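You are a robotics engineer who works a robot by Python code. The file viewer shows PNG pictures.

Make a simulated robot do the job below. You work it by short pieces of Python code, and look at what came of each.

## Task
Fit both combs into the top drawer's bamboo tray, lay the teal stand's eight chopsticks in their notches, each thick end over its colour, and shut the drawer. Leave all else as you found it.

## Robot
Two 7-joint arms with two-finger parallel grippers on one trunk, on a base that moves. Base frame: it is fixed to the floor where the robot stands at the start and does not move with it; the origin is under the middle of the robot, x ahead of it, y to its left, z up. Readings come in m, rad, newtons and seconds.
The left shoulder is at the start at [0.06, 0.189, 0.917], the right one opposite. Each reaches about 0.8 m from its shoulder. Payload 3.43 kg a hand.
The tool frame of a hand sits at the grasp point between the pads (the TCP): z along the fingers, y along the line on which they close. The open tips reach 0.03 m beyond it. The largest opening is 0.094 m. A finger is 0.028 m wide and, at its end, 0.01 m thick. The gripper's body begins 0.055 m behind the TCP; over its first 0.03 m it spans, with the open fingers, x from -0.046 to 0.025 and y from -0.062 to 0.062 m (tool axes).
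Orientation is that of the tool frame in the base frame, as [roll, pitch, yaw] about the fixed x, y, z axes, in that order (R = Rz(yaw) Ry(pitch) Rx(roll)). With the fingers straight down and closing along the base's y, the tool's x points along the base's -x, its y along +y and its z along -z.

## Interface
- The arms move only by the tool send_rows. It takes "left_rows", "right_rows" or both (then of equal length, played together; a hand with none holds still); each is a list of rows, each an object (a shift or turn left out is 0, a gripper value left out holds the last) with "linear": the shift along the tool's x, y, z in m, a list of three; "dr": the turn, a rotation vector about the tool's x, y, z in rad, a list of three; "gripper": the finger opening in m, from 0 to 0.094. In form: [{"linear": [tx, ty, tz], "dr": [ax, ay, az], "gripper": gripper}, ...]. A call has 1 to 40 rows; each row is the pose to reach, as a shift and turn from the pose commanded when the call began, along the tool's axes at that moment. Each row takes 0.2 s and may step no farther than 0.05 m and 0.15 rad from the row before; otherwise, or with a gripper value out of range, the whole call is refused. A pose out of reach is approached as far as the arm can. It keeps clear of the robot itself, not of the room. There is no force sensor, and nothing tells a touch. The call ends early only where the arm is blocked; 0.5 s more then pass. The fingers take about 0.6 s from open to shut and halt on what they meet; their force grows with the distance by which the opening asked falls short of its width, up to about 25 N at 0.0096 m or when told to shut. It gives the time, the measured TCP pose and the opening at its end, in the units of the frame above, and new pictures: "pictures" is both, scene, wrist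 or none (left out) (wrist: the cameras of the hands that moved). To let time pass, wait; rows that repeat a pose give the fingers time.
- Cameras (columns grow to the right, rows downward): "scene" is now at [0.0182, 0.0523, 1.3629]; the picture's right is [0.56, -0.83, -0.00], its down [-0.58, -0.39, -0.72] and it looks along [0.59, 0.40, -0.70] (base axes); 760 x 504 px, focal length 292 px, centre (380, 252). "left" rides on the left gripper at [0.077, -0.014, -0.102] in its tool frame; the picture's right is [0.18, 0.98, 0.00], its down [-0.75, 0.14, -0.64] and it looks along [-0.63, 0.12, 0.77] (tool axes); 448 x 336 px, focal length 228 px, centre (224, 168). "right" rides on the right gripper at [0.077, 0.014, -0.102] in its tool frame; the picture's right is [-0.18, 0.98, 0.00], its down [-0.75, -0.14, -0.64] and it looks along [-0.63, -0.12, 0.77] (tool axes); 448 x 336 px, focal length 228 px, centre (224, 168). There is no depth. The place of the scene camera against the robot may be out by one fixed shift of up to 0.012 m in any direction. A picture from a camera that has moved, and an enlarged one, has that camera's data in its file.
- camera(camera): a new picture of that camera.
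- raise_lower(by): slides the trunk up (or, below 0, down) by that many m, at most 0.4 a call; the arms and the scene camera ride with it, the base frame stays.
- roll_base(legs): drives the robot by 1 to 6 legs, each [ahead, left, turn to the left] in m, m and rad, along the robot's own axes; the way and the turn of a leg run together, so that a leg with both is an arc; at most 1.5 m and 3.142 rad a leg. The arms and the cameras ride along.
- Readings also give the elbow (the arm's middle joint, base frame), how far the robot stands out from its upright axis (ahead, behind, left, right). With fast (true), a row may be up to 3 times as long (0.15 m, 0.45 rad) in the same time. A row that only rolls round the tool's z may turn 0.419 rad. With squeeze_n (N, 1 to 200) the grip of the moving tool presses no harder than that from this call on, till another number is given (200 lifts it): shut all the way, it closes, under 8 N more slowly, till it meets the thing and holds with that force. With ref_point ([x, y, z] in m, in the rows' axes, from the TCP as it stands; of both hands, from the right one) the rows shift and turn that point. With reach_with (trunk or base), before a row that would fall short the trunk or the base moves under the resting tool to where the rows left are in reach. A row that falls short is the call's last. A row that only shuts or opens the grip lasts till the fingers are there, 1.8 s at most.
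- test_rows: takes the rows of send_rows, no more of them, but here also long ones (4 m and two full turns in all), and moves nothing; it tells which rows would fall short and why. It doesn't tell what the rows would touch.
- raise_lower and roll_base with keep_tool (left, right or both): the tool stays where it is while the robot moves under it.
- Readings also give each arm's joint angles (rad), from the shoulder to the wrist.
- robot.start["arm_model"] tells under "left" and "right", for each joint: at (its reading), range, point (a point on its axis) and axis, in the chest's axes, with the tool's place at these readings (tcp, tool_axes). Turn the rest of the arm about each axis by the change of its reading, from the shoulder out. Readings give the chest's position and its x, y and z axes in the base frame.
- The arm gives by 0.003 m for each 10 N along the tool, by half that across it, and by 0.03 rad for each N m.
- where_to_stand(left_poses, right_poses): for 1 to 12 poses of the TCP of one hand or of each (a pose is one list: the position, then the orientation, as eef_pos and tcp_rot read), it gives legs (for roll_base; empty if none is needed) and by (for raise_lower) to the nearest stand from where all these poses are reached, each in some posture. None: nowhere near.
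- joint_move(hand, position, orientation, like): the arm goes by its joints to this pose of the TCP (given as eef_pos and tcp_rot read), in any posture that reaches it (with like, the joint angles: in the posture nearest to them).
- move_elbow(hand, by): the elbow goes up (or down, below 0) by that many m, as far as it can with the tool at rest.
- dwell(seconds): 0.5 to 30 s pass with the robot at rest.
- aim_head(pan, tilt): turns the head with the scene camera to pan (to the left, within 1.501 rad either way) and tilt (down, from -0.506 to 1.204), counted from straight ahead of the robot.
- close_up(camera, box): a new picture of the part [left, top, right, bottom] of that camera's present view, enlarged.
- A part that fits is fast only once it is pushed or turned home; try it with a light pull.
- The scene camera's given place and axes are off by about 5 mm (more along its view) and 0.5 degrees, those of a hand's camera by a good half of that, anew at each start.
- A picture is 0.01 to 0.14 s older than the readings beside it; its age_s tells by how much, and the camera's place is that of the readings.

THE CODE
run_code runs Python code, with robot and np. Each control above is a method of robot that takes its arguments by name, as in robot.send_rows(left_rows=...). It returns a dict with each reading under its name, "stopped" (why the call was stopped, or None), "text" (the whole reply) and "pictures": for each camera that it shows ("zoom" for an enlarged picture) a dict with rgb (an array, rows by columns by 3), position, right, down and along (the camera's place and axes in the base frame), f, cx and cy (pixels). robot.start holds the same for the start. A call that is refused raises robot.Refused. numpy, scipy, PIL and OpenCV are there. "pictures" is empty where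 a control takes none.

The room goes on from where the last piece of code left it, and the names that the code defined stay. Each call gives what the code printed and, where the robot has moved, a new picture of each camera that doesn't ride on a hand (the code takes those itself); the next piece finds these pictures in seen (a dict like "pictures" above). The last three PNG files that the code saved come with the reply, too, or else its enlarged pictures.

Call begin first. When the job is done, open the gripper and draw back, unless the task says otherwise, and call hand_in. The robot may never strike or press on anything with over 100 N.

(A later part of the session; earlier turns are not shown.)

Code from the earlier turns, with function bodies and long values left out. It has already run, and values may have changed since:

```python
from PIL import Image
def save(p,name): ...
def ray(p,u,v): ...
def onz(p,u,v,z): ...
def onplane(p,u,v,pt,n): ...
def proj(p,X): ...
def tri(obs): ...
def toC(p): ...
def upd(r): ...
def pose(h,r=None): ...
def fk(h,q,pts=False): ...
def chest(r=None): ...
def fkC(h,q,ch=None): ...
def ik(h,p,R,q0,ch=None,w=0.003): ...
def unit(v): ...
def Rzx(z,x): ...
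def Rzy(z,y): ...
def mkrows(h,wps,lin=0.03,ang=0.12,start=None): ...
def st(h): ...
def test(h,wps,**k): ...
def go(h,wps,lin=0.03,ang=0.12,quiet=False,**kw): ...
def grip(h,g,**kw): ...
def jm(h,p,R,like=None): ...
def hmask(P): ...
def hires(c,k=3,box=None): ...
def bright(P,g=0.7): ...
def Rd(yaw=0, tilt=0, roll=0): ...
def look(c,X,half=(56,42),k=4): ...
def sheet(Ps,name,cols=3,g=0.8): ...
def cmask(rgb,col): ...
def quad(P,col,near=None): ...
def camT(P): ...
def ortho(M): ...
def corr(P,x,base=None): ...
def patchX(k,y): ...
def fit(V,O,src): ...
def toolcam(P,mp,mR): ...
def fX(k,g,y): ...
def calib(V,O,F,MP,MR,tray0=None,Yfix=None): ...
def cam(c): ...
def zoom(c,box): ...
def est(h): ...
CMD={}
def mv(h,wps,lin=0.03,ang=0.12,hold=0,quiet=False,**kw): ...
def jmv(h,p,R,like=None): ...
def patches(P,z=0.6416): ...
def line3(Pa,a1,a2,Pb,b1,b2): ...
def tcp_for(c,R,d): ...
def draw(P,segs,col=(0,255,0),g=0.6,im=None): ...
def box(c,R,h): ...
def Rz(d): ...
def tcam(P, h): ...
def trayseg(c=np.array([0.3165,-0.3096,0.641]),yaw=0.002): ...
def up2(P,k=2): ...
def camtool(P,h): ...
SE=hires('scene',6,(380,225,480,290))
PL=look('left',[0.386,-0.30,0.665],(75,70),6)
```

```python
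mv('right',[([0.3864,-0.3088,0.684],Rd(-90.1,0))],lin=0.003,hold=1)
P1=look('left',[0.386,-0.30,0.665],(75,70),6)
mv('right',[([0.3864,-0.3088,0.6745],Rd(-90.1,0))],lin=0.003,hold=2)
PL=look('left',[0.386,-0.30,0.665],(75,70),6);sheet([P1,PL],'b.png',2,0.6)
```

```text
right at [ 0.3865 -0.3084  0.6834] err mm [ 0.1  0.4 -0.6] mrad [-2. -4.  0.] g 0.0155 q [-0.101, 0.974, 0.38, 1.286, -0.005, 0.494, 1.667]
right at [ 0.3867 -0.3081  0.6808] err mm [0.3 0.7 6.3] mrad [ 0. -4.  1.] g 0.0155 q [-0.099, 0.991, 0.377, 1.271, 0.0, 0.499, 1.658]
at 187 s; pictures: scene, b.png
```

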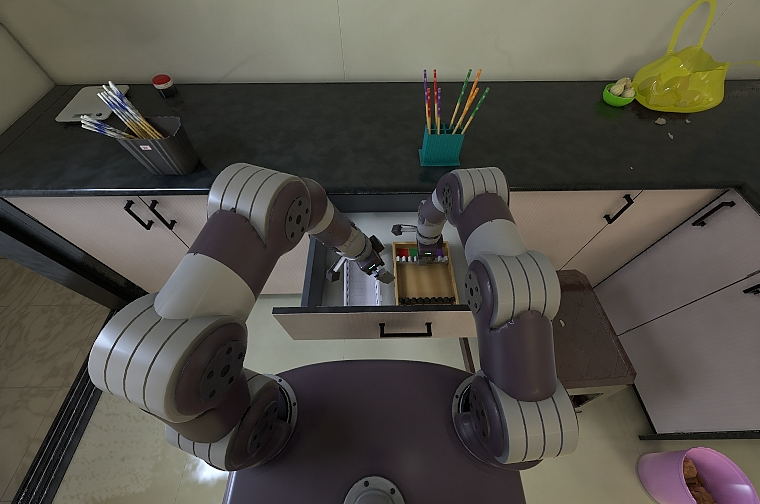

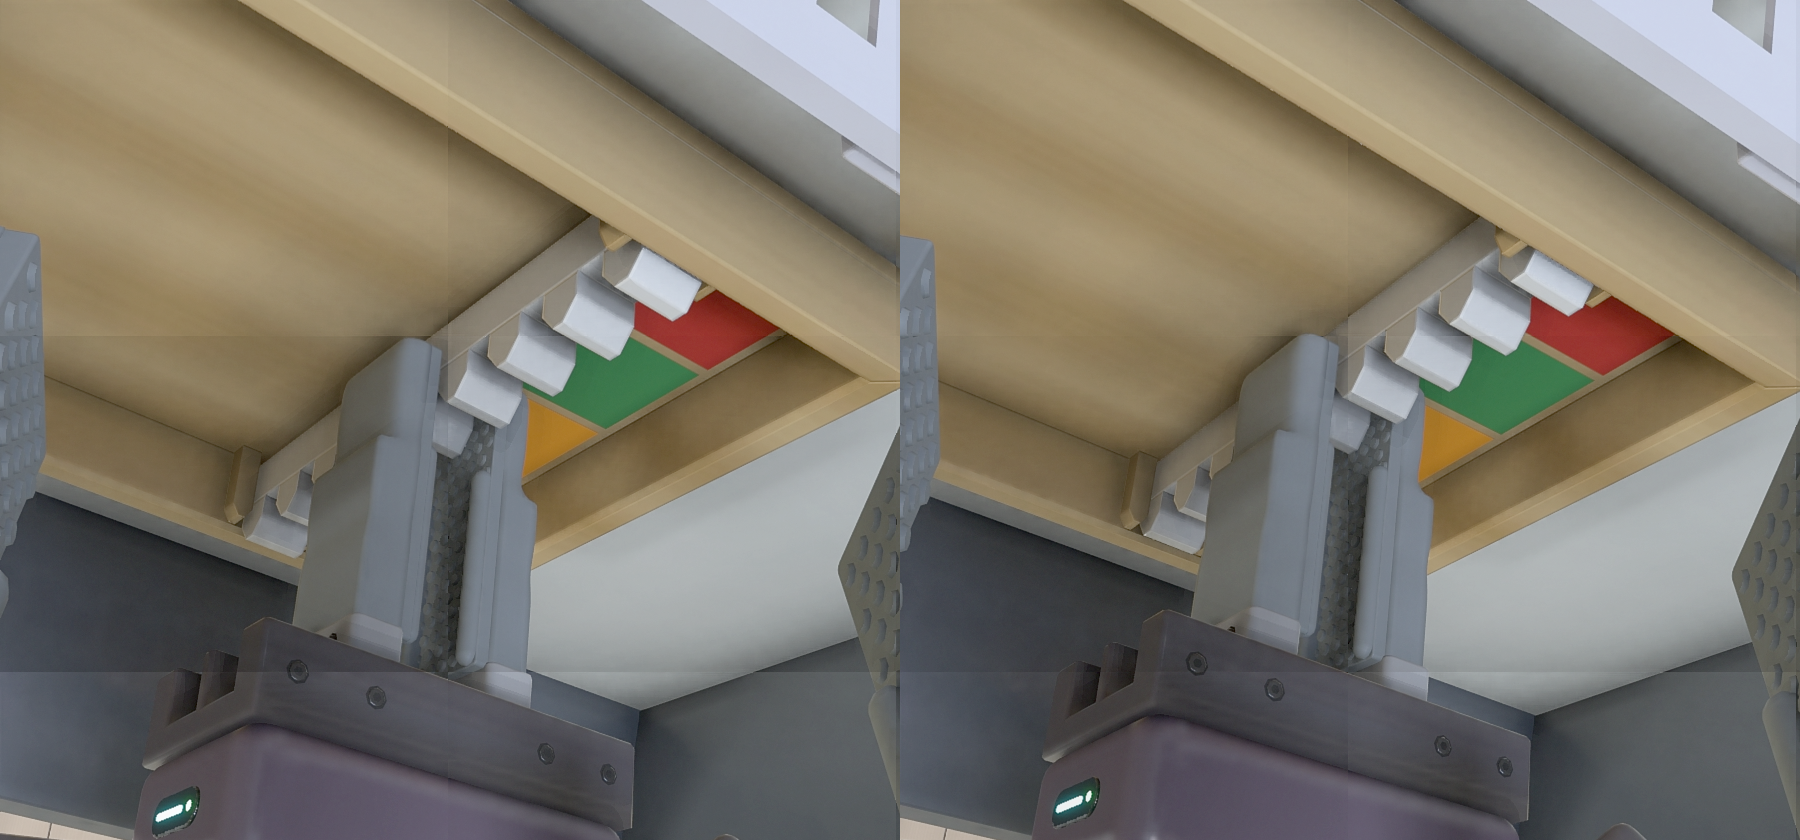

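```python
mv('right',[([0.3864,-0.3086,0.680],Rd(-90.1,0))],lin=0.004)
grip('right',0.03)
mv('right',[([0.3864,-0.3086,0.73],Rd(-90,0)),([0.37,-0.36,0.82],Rd(-90,0),0.094)],lin=0.02,hold=1)
PL=look('left',[0.386,-0.30,0.665],(75,70),6);save(bright(PL,0.6),'b.png')
SE=up2(hires('scene',6,(380,225,480,315)));save(bright(SE,0.6),'a.png')
```

```text
right at [ 0.3865 -0.3085  0.6811] err mm [0.1 0.1 1.1] mrad [ 0. -3.  0.] g 0.0155 q [-0.099, 0.984, 0.38, 1.278, 0.0, 0.496, 1.66]
right grip 0.0305 None
right at [ 0.3689 -0.3627  0.8198] err mm [-1.1 -2.7 -0.2] mrad [ 0.  1. -1.] g 0.0938 q [0.019, 0.604, 0.349, 1.513, 0.003, 0.675, 1.538]
at 190 s; pictures: scene, b.png, a.png
```

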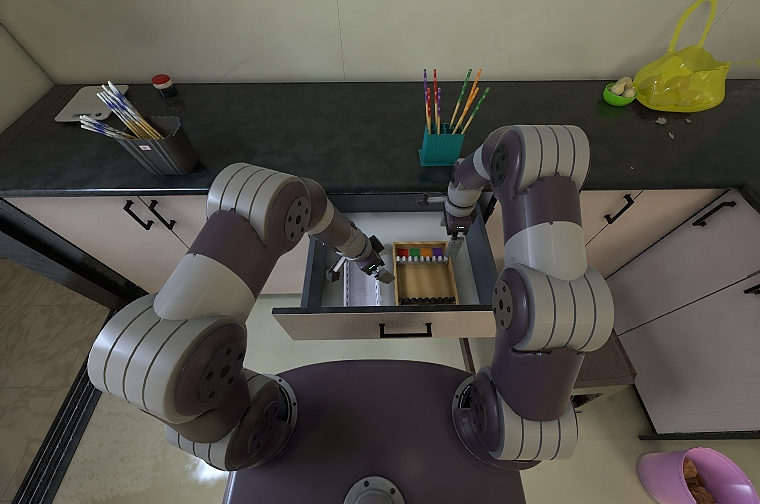

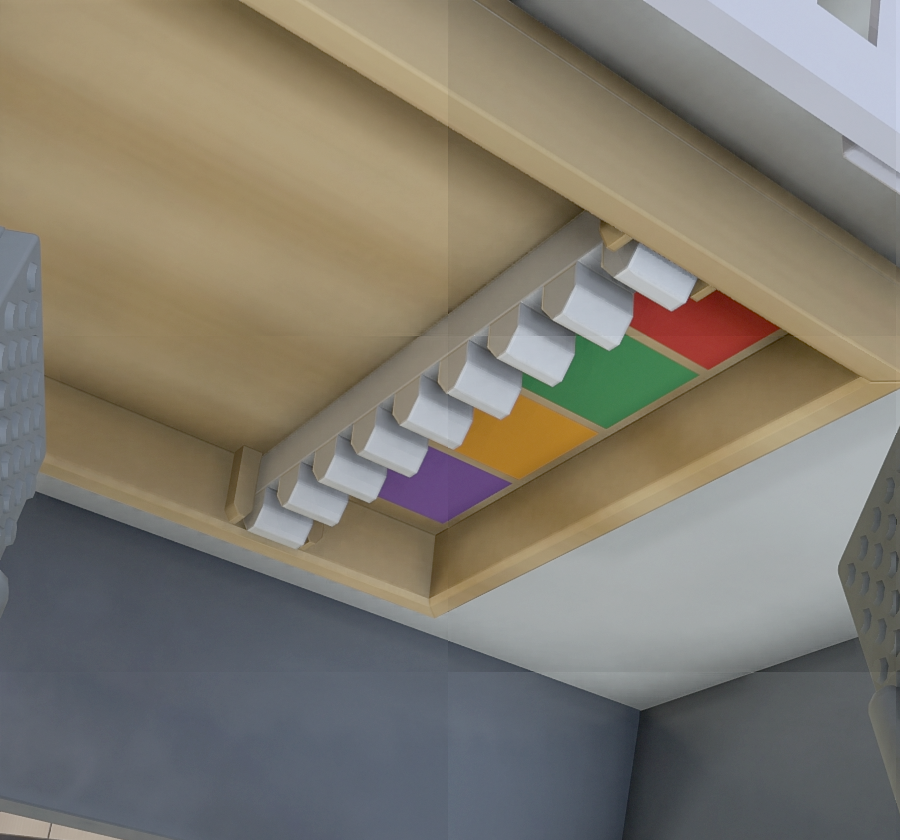

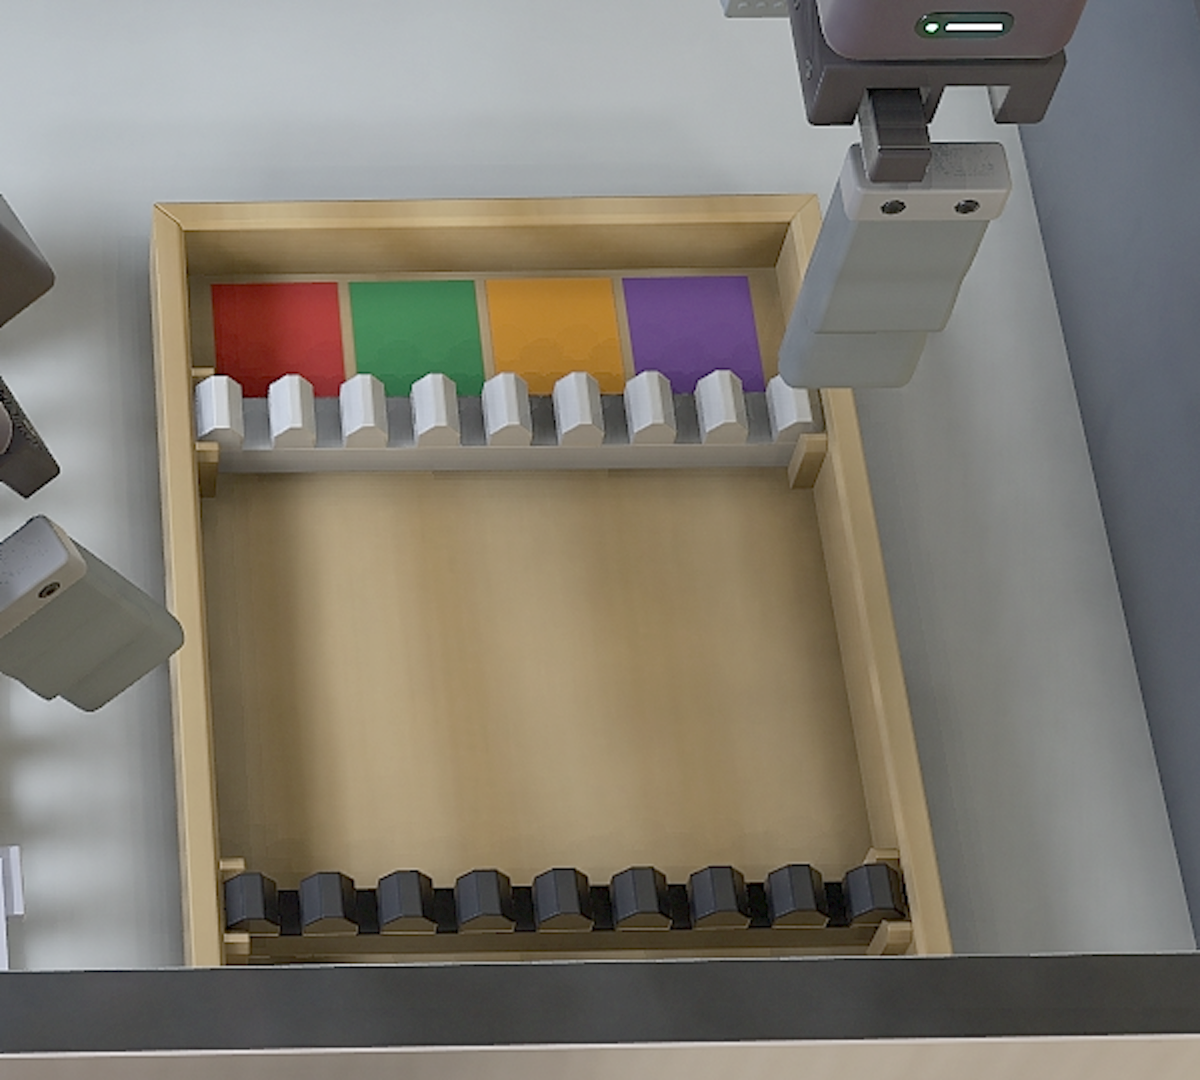

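```python
mv('left',[([0.30,-0.10,0.83],Rd(-75,-22)),([0.31,-0.04,0.84],Rd(-90,-28))],lin=0.02)
mv('right',[([0.33,-0.35,0.88],Rd(0,0))],lin=0.03)
r=upd(robot.raise_lower(by=0.06,keep_tool='both'));print(r['stopped'])
jmv('left',[0.315,-0.05,0.83],Rd(-90,-28))
jmv('right',[0.33,-0.35,0.90],Rd(0,0))
def Rh(pitch,yaw=0): return Rd(yaw,pitch-90)
def wr(w,R): return np.array(w)+R[:,2]*0.205
W=[(wr([0.30,-0.35,1.12],Rh(a,-0.5)),Rh(a,-0.5)) for a in(75,60,45,30,20)]
test('right',W)
```

```text
left at [ 0.3087 -0.0388  0.8421] err mm [-1.3  1.2  2.1] mrad [-2. -2.  1.] g 0.0943 q [0.089, 0.255, 0.757, 1.546, 0.742, 0.77, -2.239]
right at [ 0.3296 -0.3501  0.8806] err mm [-0.4 -0.1  0.6] mrad [2. 2. 0.] g 0.0938 q [-0.007, 0.377, 0.353, 1.681, 0.003, 0.731, -0.007]
None
left p [ 0.3154 -0.0496  0.8301] z [ 0.001 -0.471 -0.882] x [-0.002  0.882 -0.471] g 0.0943 q [0.058, 0.433, 0.805, 1.452, 0.86, 0.667, -2.361] chest [-0.124 -0.159  1.078]
   est err [-0.1  0.8  0.5]
right p [ 0.3318 -0.351   0.9008] z [ 0.001  0.001 -1.   ] x [-1.     0.004 -0.001] g 0.0938 q [-0.007, 0.461, 0.349, 1.7, 0.003, 0.632, -0.005] chest [-0.124 -0.159  1.078]
   est err [ 1.5 -0.1  0.7]
every row is in reach
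at 199 s; pictures: scene
```

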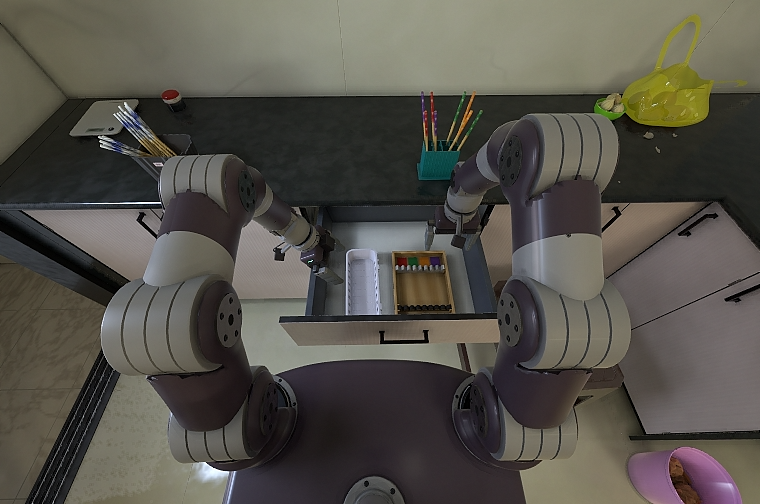

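```python
mv('right',W,lin=0.04,ang=0.12,hold=1)
ST=[]
ST.append(hires('right',4,(112,0,336,190)))
for t,yaw in((-0.28,-12),(-0.42,12)):
    mv('right',[([0.485,t,1.05],Rh(20,yaw))],lin=0.03,hold=1)
    ST.append(hires('right',4,(112,0,336,190)))
for P,nm in zip(ST,'abc'): save(bright(P,0.8),nm+'.png')
```

```text
right at [ 0.4948 -0.3521  1.0508] err mm [ 2.2 -0.5  0.9] mrad [1. 1. 2.] g 0.0938 q [-0.005, 0.265, 0.539, 1.703, 0.0, -0.588, 0.0]
right at [ 0.4841 -0.2804  1.0514] err mm [-0.9 -0.4  1.4] mrad [ 0.  3. -2.] g 0.0938 q [-0.302, 0.321, 0.471, 1.705, 0.782, -0.693, -0.466]
right at [ 0.4863 -0.4189  1.05  ] err mm [1.3 1.1 0. ] mrad [ 3. -2. -0.] g 0.0938 q [0.284, 0.319, 0.497, 1.676, -0.789, -0.696, 0.475]
at 205 s; pictures: scene, a.png, b.png, c.png
```

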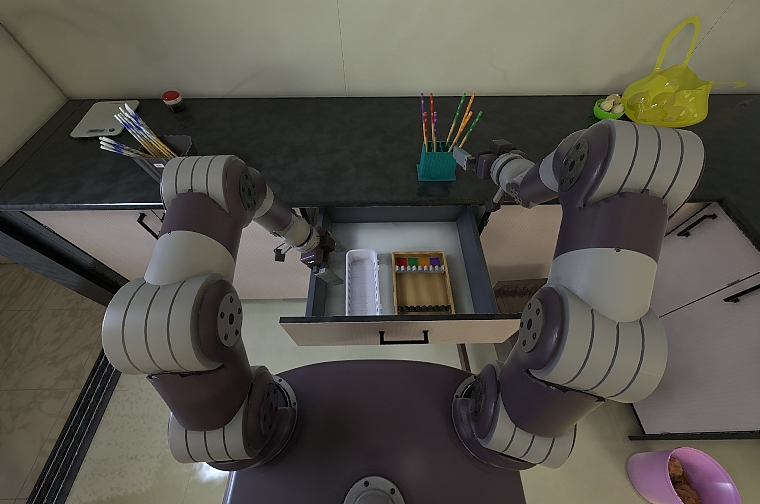

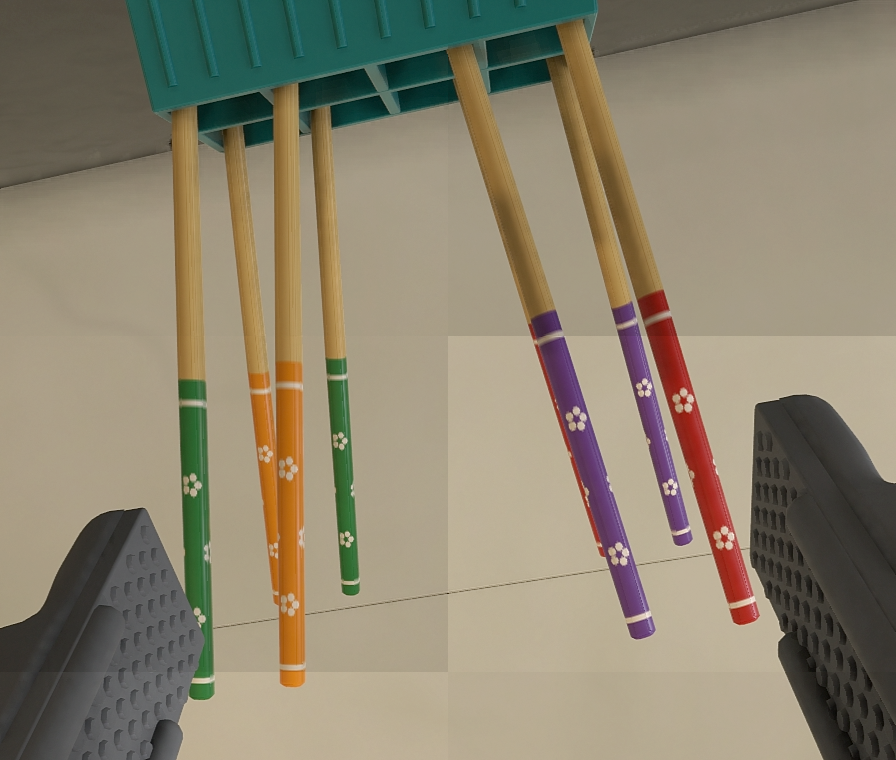

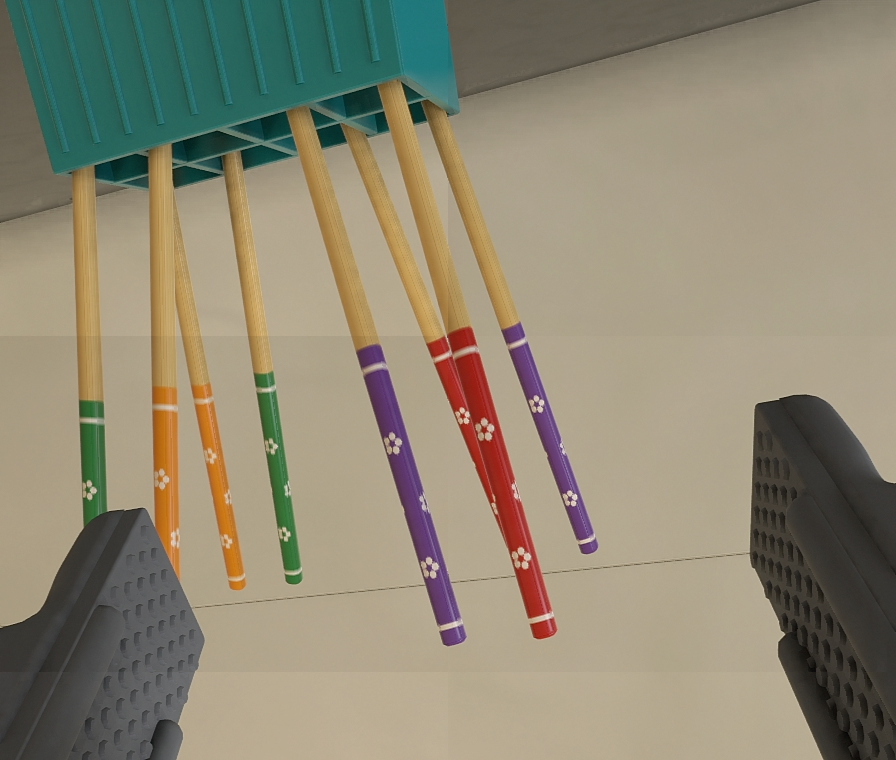

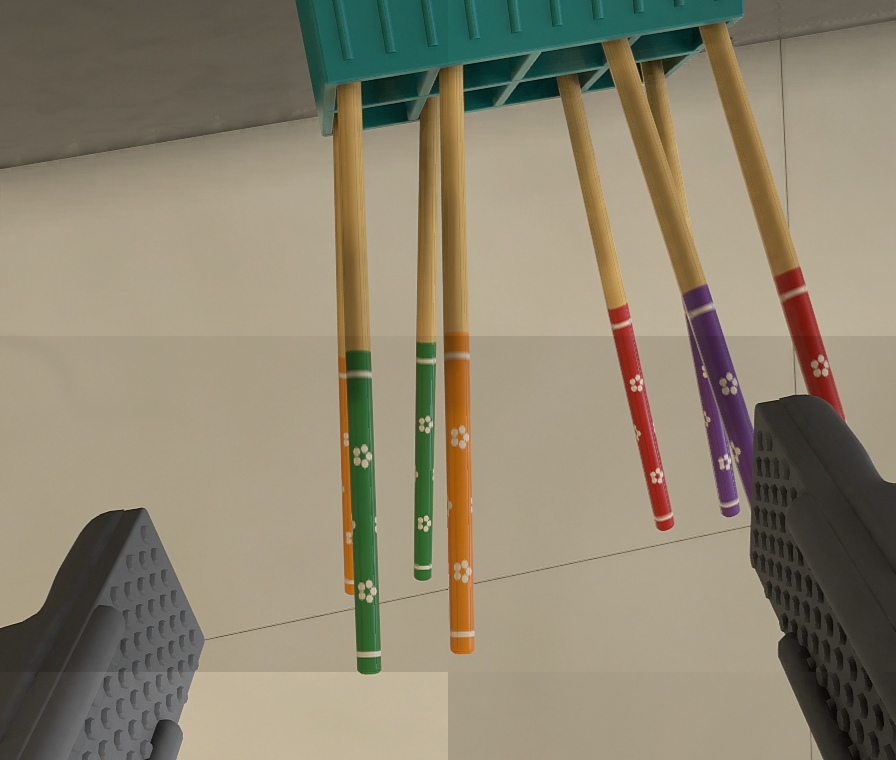

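```python
obs={'Fred':[{0:(746,620),1:(544,635)},{0:(651,295),1:(460,331),2:(787,271)},{0:(570,22),1:(389,81),2:(713,25)}],
'Fpurple':[{0:(642,634),1:(454,641)},{0:(543,314),1:(369,348),2:(695,288)},{0:(459,47),1:(297,108),2:(614,40)}],
'Forange':[{0:(292,683),2:(462,650)},{0:(289,362),1:(165,387),2:(457,332)},{0:(286,85),1:(160,146),2:(451,66)}],
'Fgreen':[{0:(202,696),2:(369,670)},{0:(192,380),1:(91,401),2:(358,351)},{0:(184,108),1:(84,167),2:(349,82)}],
'Bpurple':[{0:(683,542),1:(588,550),2:(730,513)},{0:(622,305),1:(512,326)}],
'Bred':[{0:(606,553),2:(665,527)},{1:(437,340),2:(618,307)}],
'Bgreen':[{0:(351,592),1:(294,581),2:(423,577)},{0:(336,358),1:(263,373),2:(426,343)}],
'Borange':[{1:(237,586),2:(352,592)},{0:(259,373),1:(201,385)}]}
STK={}
for k,L in obs.items():
    Xs=[]
    for o in L:
        X,e=tri([(ST[i],*uv) for i,uv in o.items()]);Xs.append(X);print(k,X,np.round(np.array(e)*1000,1))
    STK[k]=(Xs[0],unit(Xs[0]-Xs[-1]));print('   dir',STK[k][1],np.linalg.norm(Xs[0]-Xs[1]))
print('stand corners',tri([(ST[0],154,113),(ST[1],54,173),(ST[2],326,84)]),tri([(ST[0],596,16),(ST[1],402,76),(ST[2],741,18)]))
```

```text
Fred [ 0.5958 -0.2921  1.0872] [0.2 0.2]
Fred [ 0.6094 -0.3055  1.0093] [0.5 0.6 1.1]
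Fred [ 0.62   -0.3162  0.95  ] [0.5 0.4 0.8]
   dir [-0.1713  0.1705  0.9703] 0.08023522792714463
Fpurple [ 0.5966 -0.3171  1.0872] [0.2 0.2]
Fpurple [ 0.6094 -0.3304  1.0092] [0.4 0.7 1. ]
Fpurple [ 0.6203 -0.3414  0.9499] [0.5 0.6 1. ]
   dir [-0.1674  0.1716  0.9708] 0.08022679922064954
Forange [ 0.596  -0.4069  1.0862] [0.4 0.4]
Forange [ 0.6096 -0.3927  1.0093] [0.3 0.8 1.1]
Forange [ 0.6204 -0.3821  0.9497] [0.4 0.5 0.9]
   dir [-0.1738 -0.1762  0.9689] 0.07942313561848907
Fgreen [ 0.597  -0.4318  1.0866] [0.4 0.4]
Fgreen [ 0.6098 -0.4178  1.0094] [0.3 0.8 1. ]
Fgreen [ 0.6209 -0.407   0.9496] [0.5 0.5 0.9]
   dir [-0.1694 -0.1758  0.9697] 0.07956359257812601
Bpurple [ 0.6844 -0.2919  1.0863] [0.4 0.6 0.9]
Bpurple [ 0.6728 -0.3053  1.0101] [0.1 0.1]
   dir [0.1479 0.1709 0.9741] 0.07816683773114406
Bred [ 0.6816 -0.3177  1.0853] [0.4 0.4]
Bred [ 0.672  -0.3299  1.0096] [0.7 0.7]
   dir [0.1251 0.1575 0.9796] 0.07725155200895761
Bgreen [ 0.6852 -0.4064  1.0865] [0.1 0.6 0.7]
Bgreen [ 0.6718 -0.3928  1.0099] [0.2 0.6 0.8]
   dir [ 0.1708 -0.1723  0.9701] 0.07895428912638335
Borange [ 0.6862 -0.4321  1.0865] [0.4 0.4]
Borange [ 0.6714 -0.4173  1.0105] [0.2 0.2]
   dir [ 0.1884 -0.1878  0.964 ] 0.07889962768272303
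stand corners (array([ 0.6153, -0.4128,  0.9506]), [0.0006288874594408199, 0.0003414426804788505, 0.0009162572680243339]) (array([ 0.615 , -0.3112,  0.9509]), [0.0007470472535189693, 0.00041377973397498964, 0.0011176404562204124])
at 205 s; pictures: none, as the robot has not moved
```

```python
for k in STK:
    top=STK[k][0].copy();fr=k[0]=='F';lf=top[1]>-0.36
    top[0]=0.5962 if fr else 0.6852;top[2]=1.0868
    STK[k]=(top,unit([-0.171 if fr else 0.171,0.173 if lf else -0.174,0.970]))
SG=0.09;DZ=0.022
def gpose(k,dz=DZ,off=0.0):
    top,d=STK[k];c=top-SG*d;e=np.array([1.,0,0]);R=Rzx(e-(e@d)*d,-d)
    return c-R[:,2]*dz+R[:,1]*off,R
def pre(k):
    p,R=gpose(k,0.05);p2,_=gpose(k,0.09)
    mv('right',[(p2,R,0.016),(p,R,0.016)],lin=0.025,ang=0.1,hold=2)
    return peek(k)
def peek(k,name='a.png'):
    P=hires('right',4,(168,0,280,210));top,d=STK[k]
    p,R=camtool(P,'right');dz=(top-SG*d-p)@R[:,2]
    im=draw(P,[(top,top-0.14*d)],(0,255,255),g=0.8)
    im=draw(P,[(p+R@[-0.05,y,dz],p+R@[0.06,y,dz]) for y in(-0.008,0.008)],(255,0,0),im=im)
    Image.fromarray(im).save(name);return P
mv('right',[([0.49,-0.34,1.02],Rh(5,0))],lin=0.03)
P=pre('Fpurple')
```

```text
right at [ 0.4917 -0.3391  1.0221] err mm [1.7 0.9 2.1] mrad [ 1.  2. -1.] g 0.0938 q [-0.037, 0.351, 0.731, 1.637, 0.03, -1.061, -0.01]
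right at [ 0.5638 -0.3338  0.9913] err mm [1.5 0.4 0.2] mrad [-1.  1.  0.] g 0.0157 q [-0.03, 0.763, 0.681, 1.216, -0.014, -1.26, -0.173]
at 208 s; pictures: scene, a.png
```

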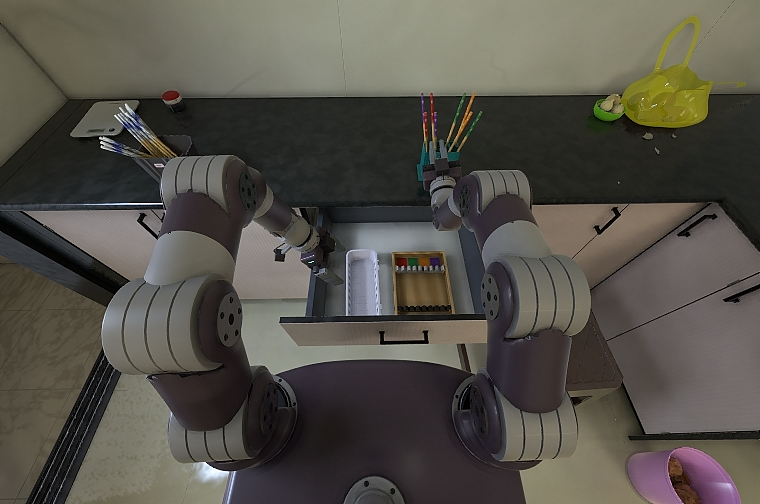

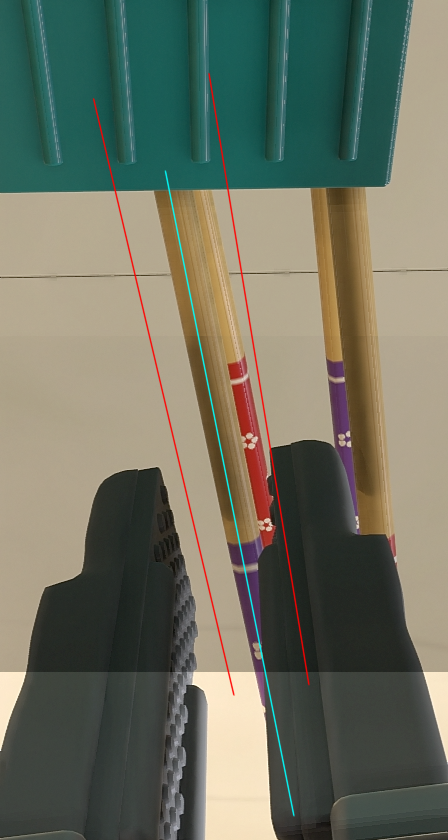

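```python
def close_on(k,off=0.0):
    p,R=gpose(k,DZ,off)
    mv('right',[(p,R)],lin=0.008,hold=1)
    P1=hires('right',4,(168,0,280,168))
    grip('right',0.0,squeeze_n=15)
    P2=hires('right',4,(168,0,280,168));sheet([P1,P2],'a.png',2,0.7)
close_on('Fpurple',0.0004)
```

```text
right at [ 0.5906 -0.3317  0.9966] err mm [0.7 1.2 0.8] mrad [-0.  1.  1.] g 0.0157 q [-0.035, 0.836, 0.614, 1.122, -0.01, -1.171, -0.173]
right grip 0.0052 None
at 210 s; pictures: scene, a.png
```

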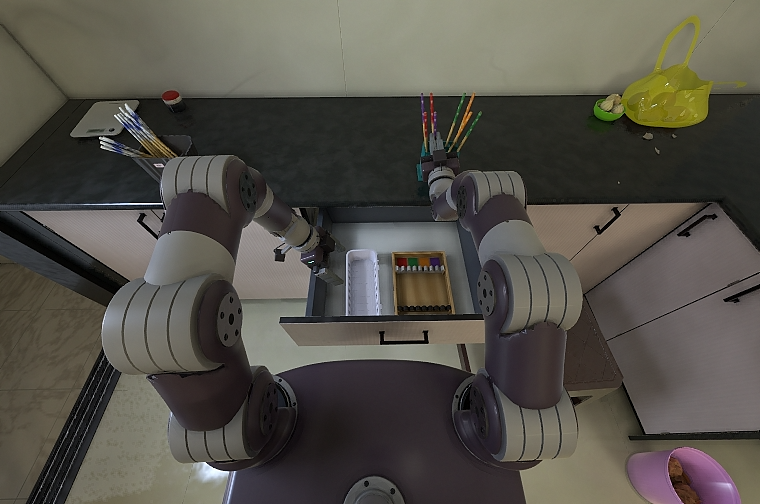

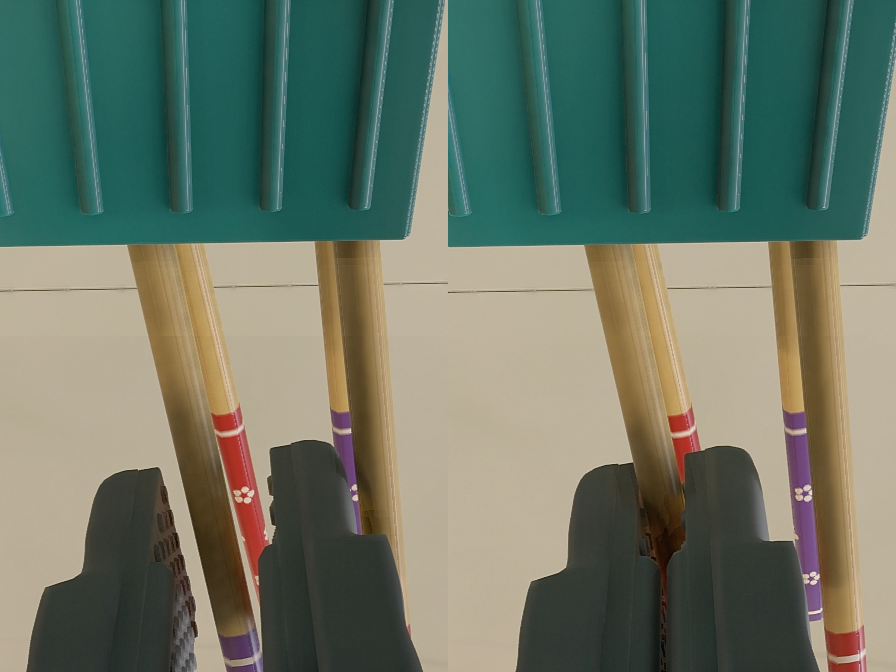

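```python
def lift(k):
    top,d=STK[k];p,R=CMD['right']
    sh=-np.array([np.sign(d[0]),np.sign(d[1]),0])*0.0035
    p1=p+d*0.012+sh*0.2;p2=p+d*0.046+sh;p3=p+d*0.125+sh
    mv('right',[(p1,R),(p2,R)],lin=0.008,quiet=True)
    Pa=cam('right')
    mv('right',[(p3,R),(p3+[-0.065,0,0.003],R)],lin=0.016,hold=1)
    return Pa
Pa=lift('Fpurple')
P=hires('right',3,(150,0,299,224));SE=hires('scene',5,(385,40,537,190));sheet([Pa,P,SE],'a.png',3,0.7)
```

```text
right at [ 0.5074 -0.3125  1.1222] err mm [0.4 2.2 2.3] mrad [-1. -3.  0.] g 0.0055 q [-0.091, 0.269, 0.71, 1.574, 0.052, -1.155, -0.209]
at 214 s; pictures: scene
```

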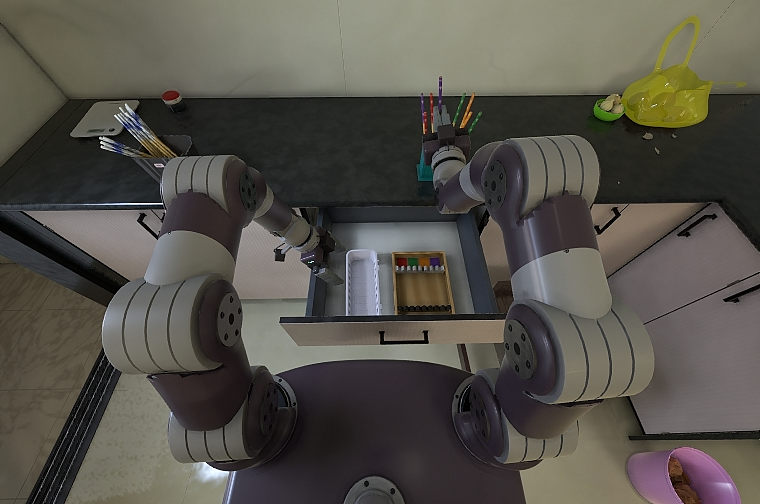

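```python
sheet([P,SE],'a.png',2,0.7)
```

```text
at 214 s; pictures: a.png
```

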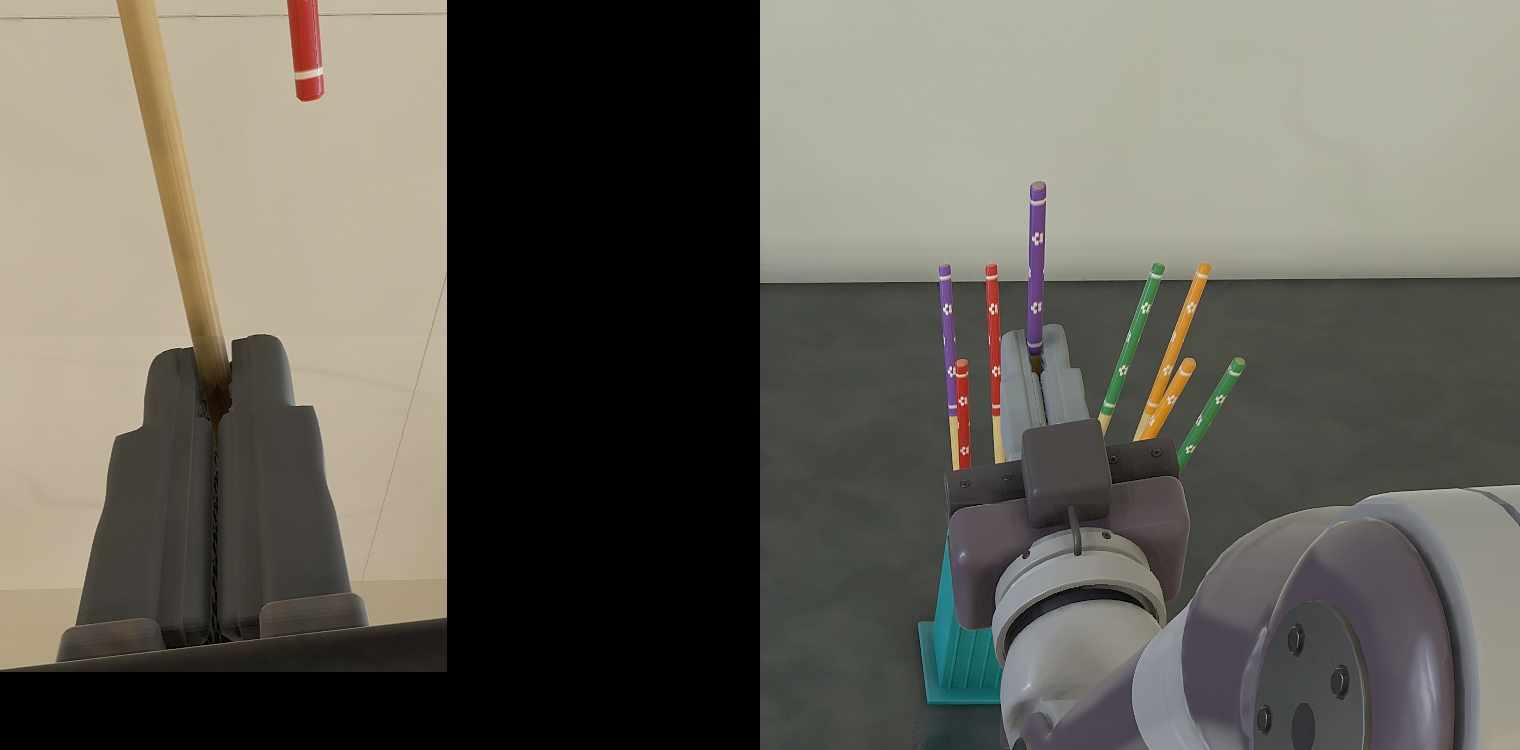

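```python
TC=-0.3088;NG=0.3465
def tk(k): return TC+(3.5-k)*0.019
def swing(k):
    W=[(wr([0.29,-0.35,1.13],Rh(0,-0.5)),Rh(0,-0.5))]+[(wr([n,-0.35,z],Rh(a,-0.5)),Rh(a,-0.5)) for a,n,z in((22,0.29,1.13),(45,0.295,1.13),(68,0.32,1.125),(90,0.3465,1.10))]
    r=mv('right',W,lin=0.03,ang=0.1)
    if r['bad']: return
    mv('right',[([NG,tk(k),0.80],Rd(0,0)),([NG,tk(k),0.725],Rd(0,0))],lin=0.02,hold=2)
swing(7)
PL=hires('left',4,(56,0,392,210));save(bright(PL,0.6),'a.png')
PR=hires('right',4,(112,0,336,210));save(bright(PR,0.6),'b.png')
```

```text
right at [ 0.349  -0.3483  0.8954] err mm [2.5 1.7 0.4] mrad [ 3. -3.  0.] g 0.0055 q [-0.01, 0.501, 0.408, 1.58, 0.005, 0.648, 0.003]
right at [ 0.3455 -0.3756  0.725 ] err mm [-1.  -0.3 -0. ] mrad [-4.  1.  1.] g 0.0055 q [0.051, 0.904, 0.52, 1.363, -0.012, 0.353, -0.052]
at 221 s; pictures: scene, a.png, b.png
```

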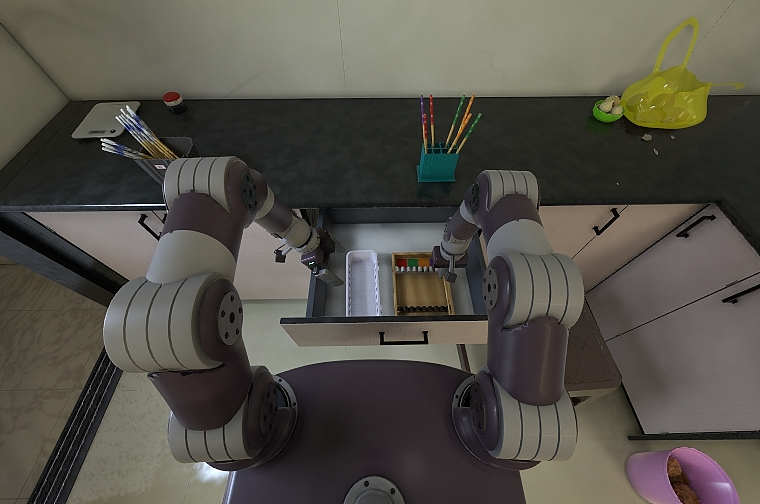

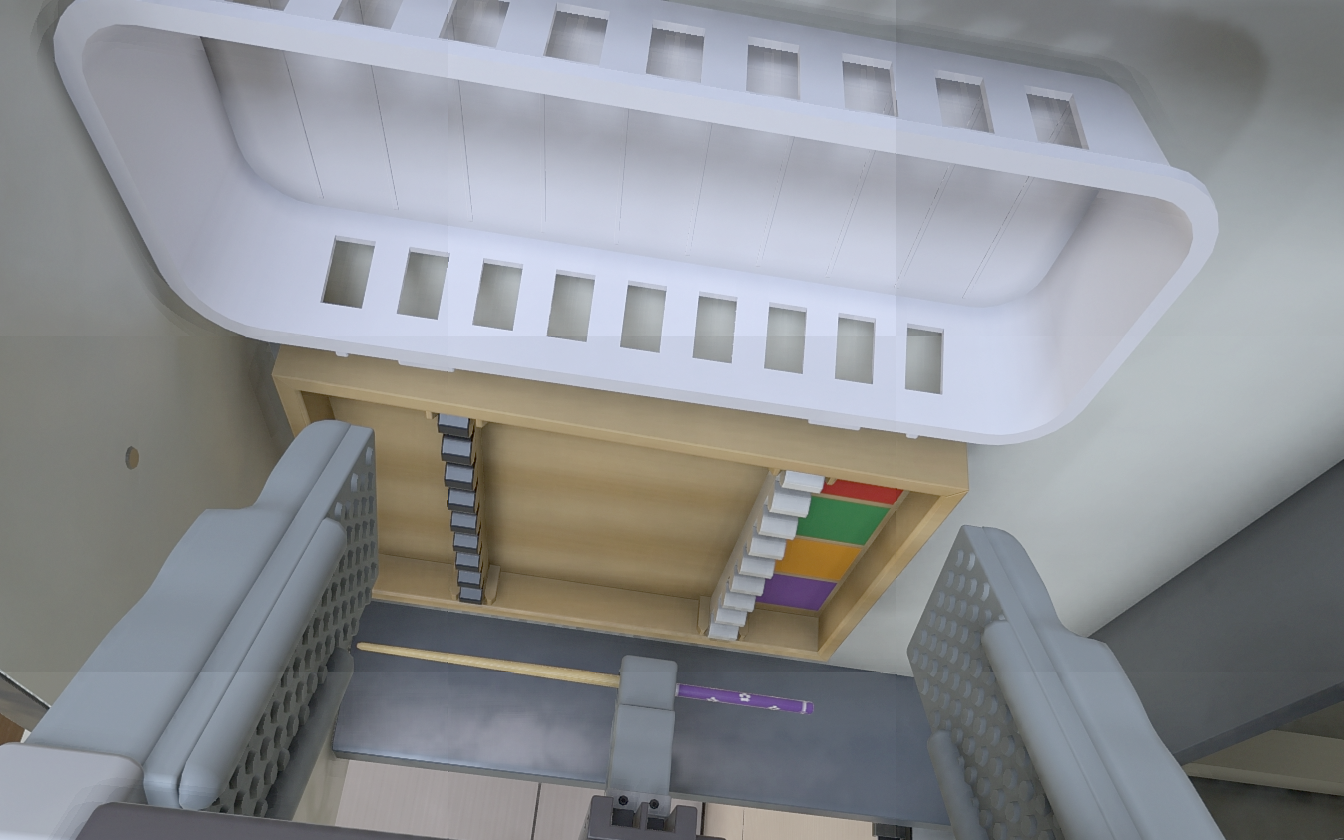

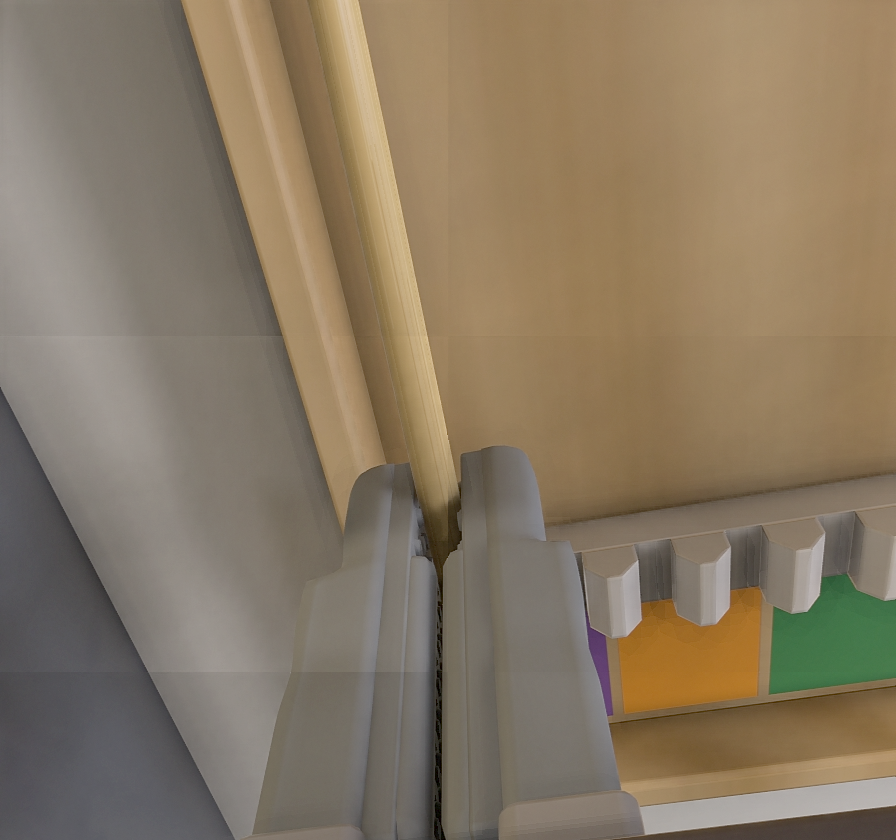

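```python
p,R=est('right')
a,b=[onplane(PL,*uv,p,[0,1,0]) for uv in[(357,646),(814,709)]];print(a,b,np.linalg.norm(a-b),R.T@(a-p),R.T@(b-p))
print('tray far corner',onz(PL,819,617,0.641),'rim',onz(PL,829,660,0.666),onz(PL,968,490,0.666),onz(PL,273,375,0.666))
pc,Rc=camtool(PR,'right');print('tool by cam',pc)
for uv in[(613,577),(706,562),(799,548)]: print(onplane(PR,*uv,[0.3785,0,0],[1,0,0]),onz(PR,*uv,0.666))
for uv in[(620,638),(708,626),(799,613)]: print(onplane(PR,*uv,[0.3945,0,0],[1,0,0]))
print('notch floor',[onplane(PR,*uv,[0.3785,0,0],[1,0,0]) for uv in[(635,543),(671,538),(727,529),(762,524)]])
print('patch',[onz(PR,*uv,0.6412) for uv in[(623,713),(758,695),(770,694)]])
T=tcam(PR,'right')
print('stick in tool',[onplane(T,*uv,[0,0,0.022],[0,0,1]) for uv in[(333,5),(385,260),(428,450)]])
```

```text
[ 0.1955 -0.3756  0.7037] [ 0.4374 -0.3756  0.7045] 0.24184737049036192 [0.15   0.0002 0.0214] [-0.0919  0.      0.0204]
tray far corner [ 0.4437 -0.3902  0.641 ] rim [ 0.4512 -0.3934  0.666 ] [ 0.4499 -0.2155  0.666 ] [ 0.1818 -0.2166  0.666 ]
tool by cam [ 0.3457 -0.3755  0.7237]
[ 0.3785 -0.3484  0.6659] [ 0.3784 -0.3484  0.666 ]
[ 0.3785 -0.3296  0.6654] [ 0.3781 -0.3297  0.666 ]
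[ 0.3785 -0.3112  0.6653] [ 0.378  -0.3115  0.666 ]
[ 0.3945 -0.3479  0.666 ]
[ 0.3945 -0.3293  0.6661]
[ 0.3945 -0.3104  0.666 ]
notch floor [array([ 0.3785, -0.3422,  0.6546]), array([ 0.3785, -0.3346,  0.6548]), array([ 0.3785, -0.3229,  0.6546]), array([ 0.3785, -0.3158,  0.6547])]
patch [array([ 0.4401, -0.3464,  0.6412]), array([ 0.4399, -0.3111,  0.6412]), array([ 0.4401, -0.308 ,  0.6412])]
stick in tool [array([ 0.0708, -0.0004,  0.022 ]), array([ 0.0448, -0.0007,  0.022 ]), array([ 0.0187, -0.0005,  0.022 ])]
at 221 s; pictures: none, as the robot has not moved
```

```python
TC=-0.3096
def views(k,name='a.png'):
    PL=look('left',[0.318,tk(k),0.665],(84,42),6)
    PR=hires('right',4,(140,0,364,168))
    o=np.zeros((672,1008+896,3),np.uint8);o[:504,:1008]=bright(PL,0.6)['rgb'];o[:,1008:]=bright(PR,0.6)['rgb']
    Image.fromarray(o).save(name);return PL,PR
mv('right',[([NG,tk(7),0.692],Rd(0,0))],lin=0.008,hold=2)
PL,PR=views(7)
```

```text
right at [ 0.3476 -0.3746  0.6916] err mm [ 1.1  1.5 -0.4] mrad [-4.  1.  2.] g 0.0055 q [0.049, 1.007, 0.518, 1.288, -0.012, 0.326, -0.051]
at 223 s; pictures: scene, a.png
```

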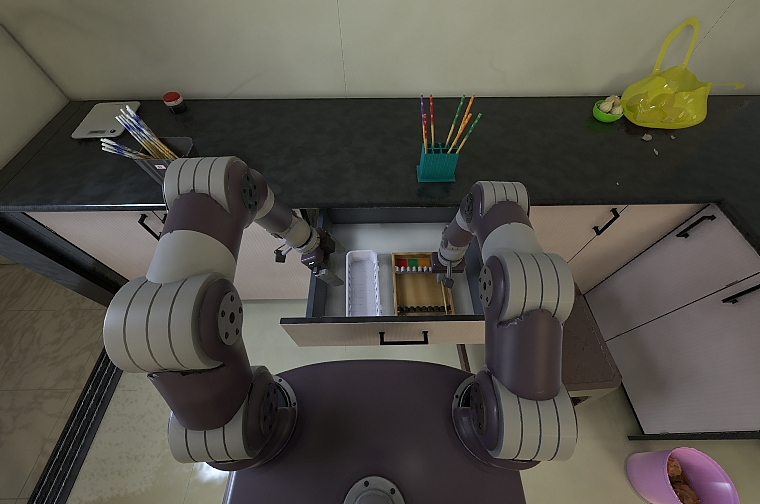

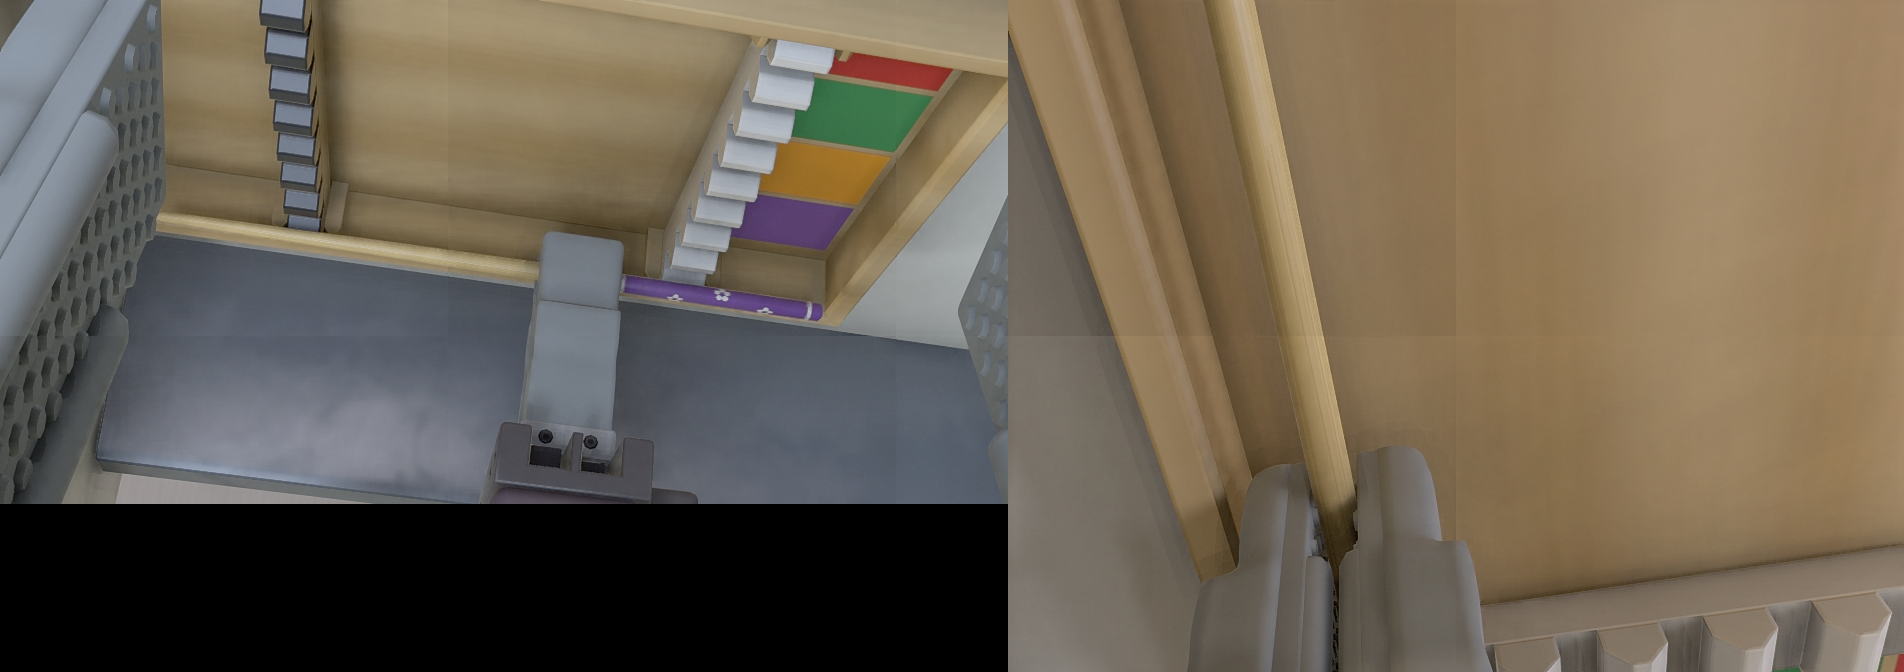

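```python
def views(k,name='a.png'):
    PL=look('left',[0.318,tk(k),0.665],(84,42),6)
    PR=hires('right',4,(112,126,336,210))
    SE=up2(hires('scene',6,(385,248,465,320)),2)
    o=np.zeros((864,1008+960,3),np.uint8);o[:504,:1008]=bright(PL,0.6)['rgb'];o[504:840,:896]=bright(PR,0.6)['rgb'];o[:,1008:]=bright(SE,0.6)['rgb']
    Image.fromarray(o).save(name);return PL,PR,SE
PL,PR,SE=views(7)
```

```text
at 223 s; pictures: a.png
```

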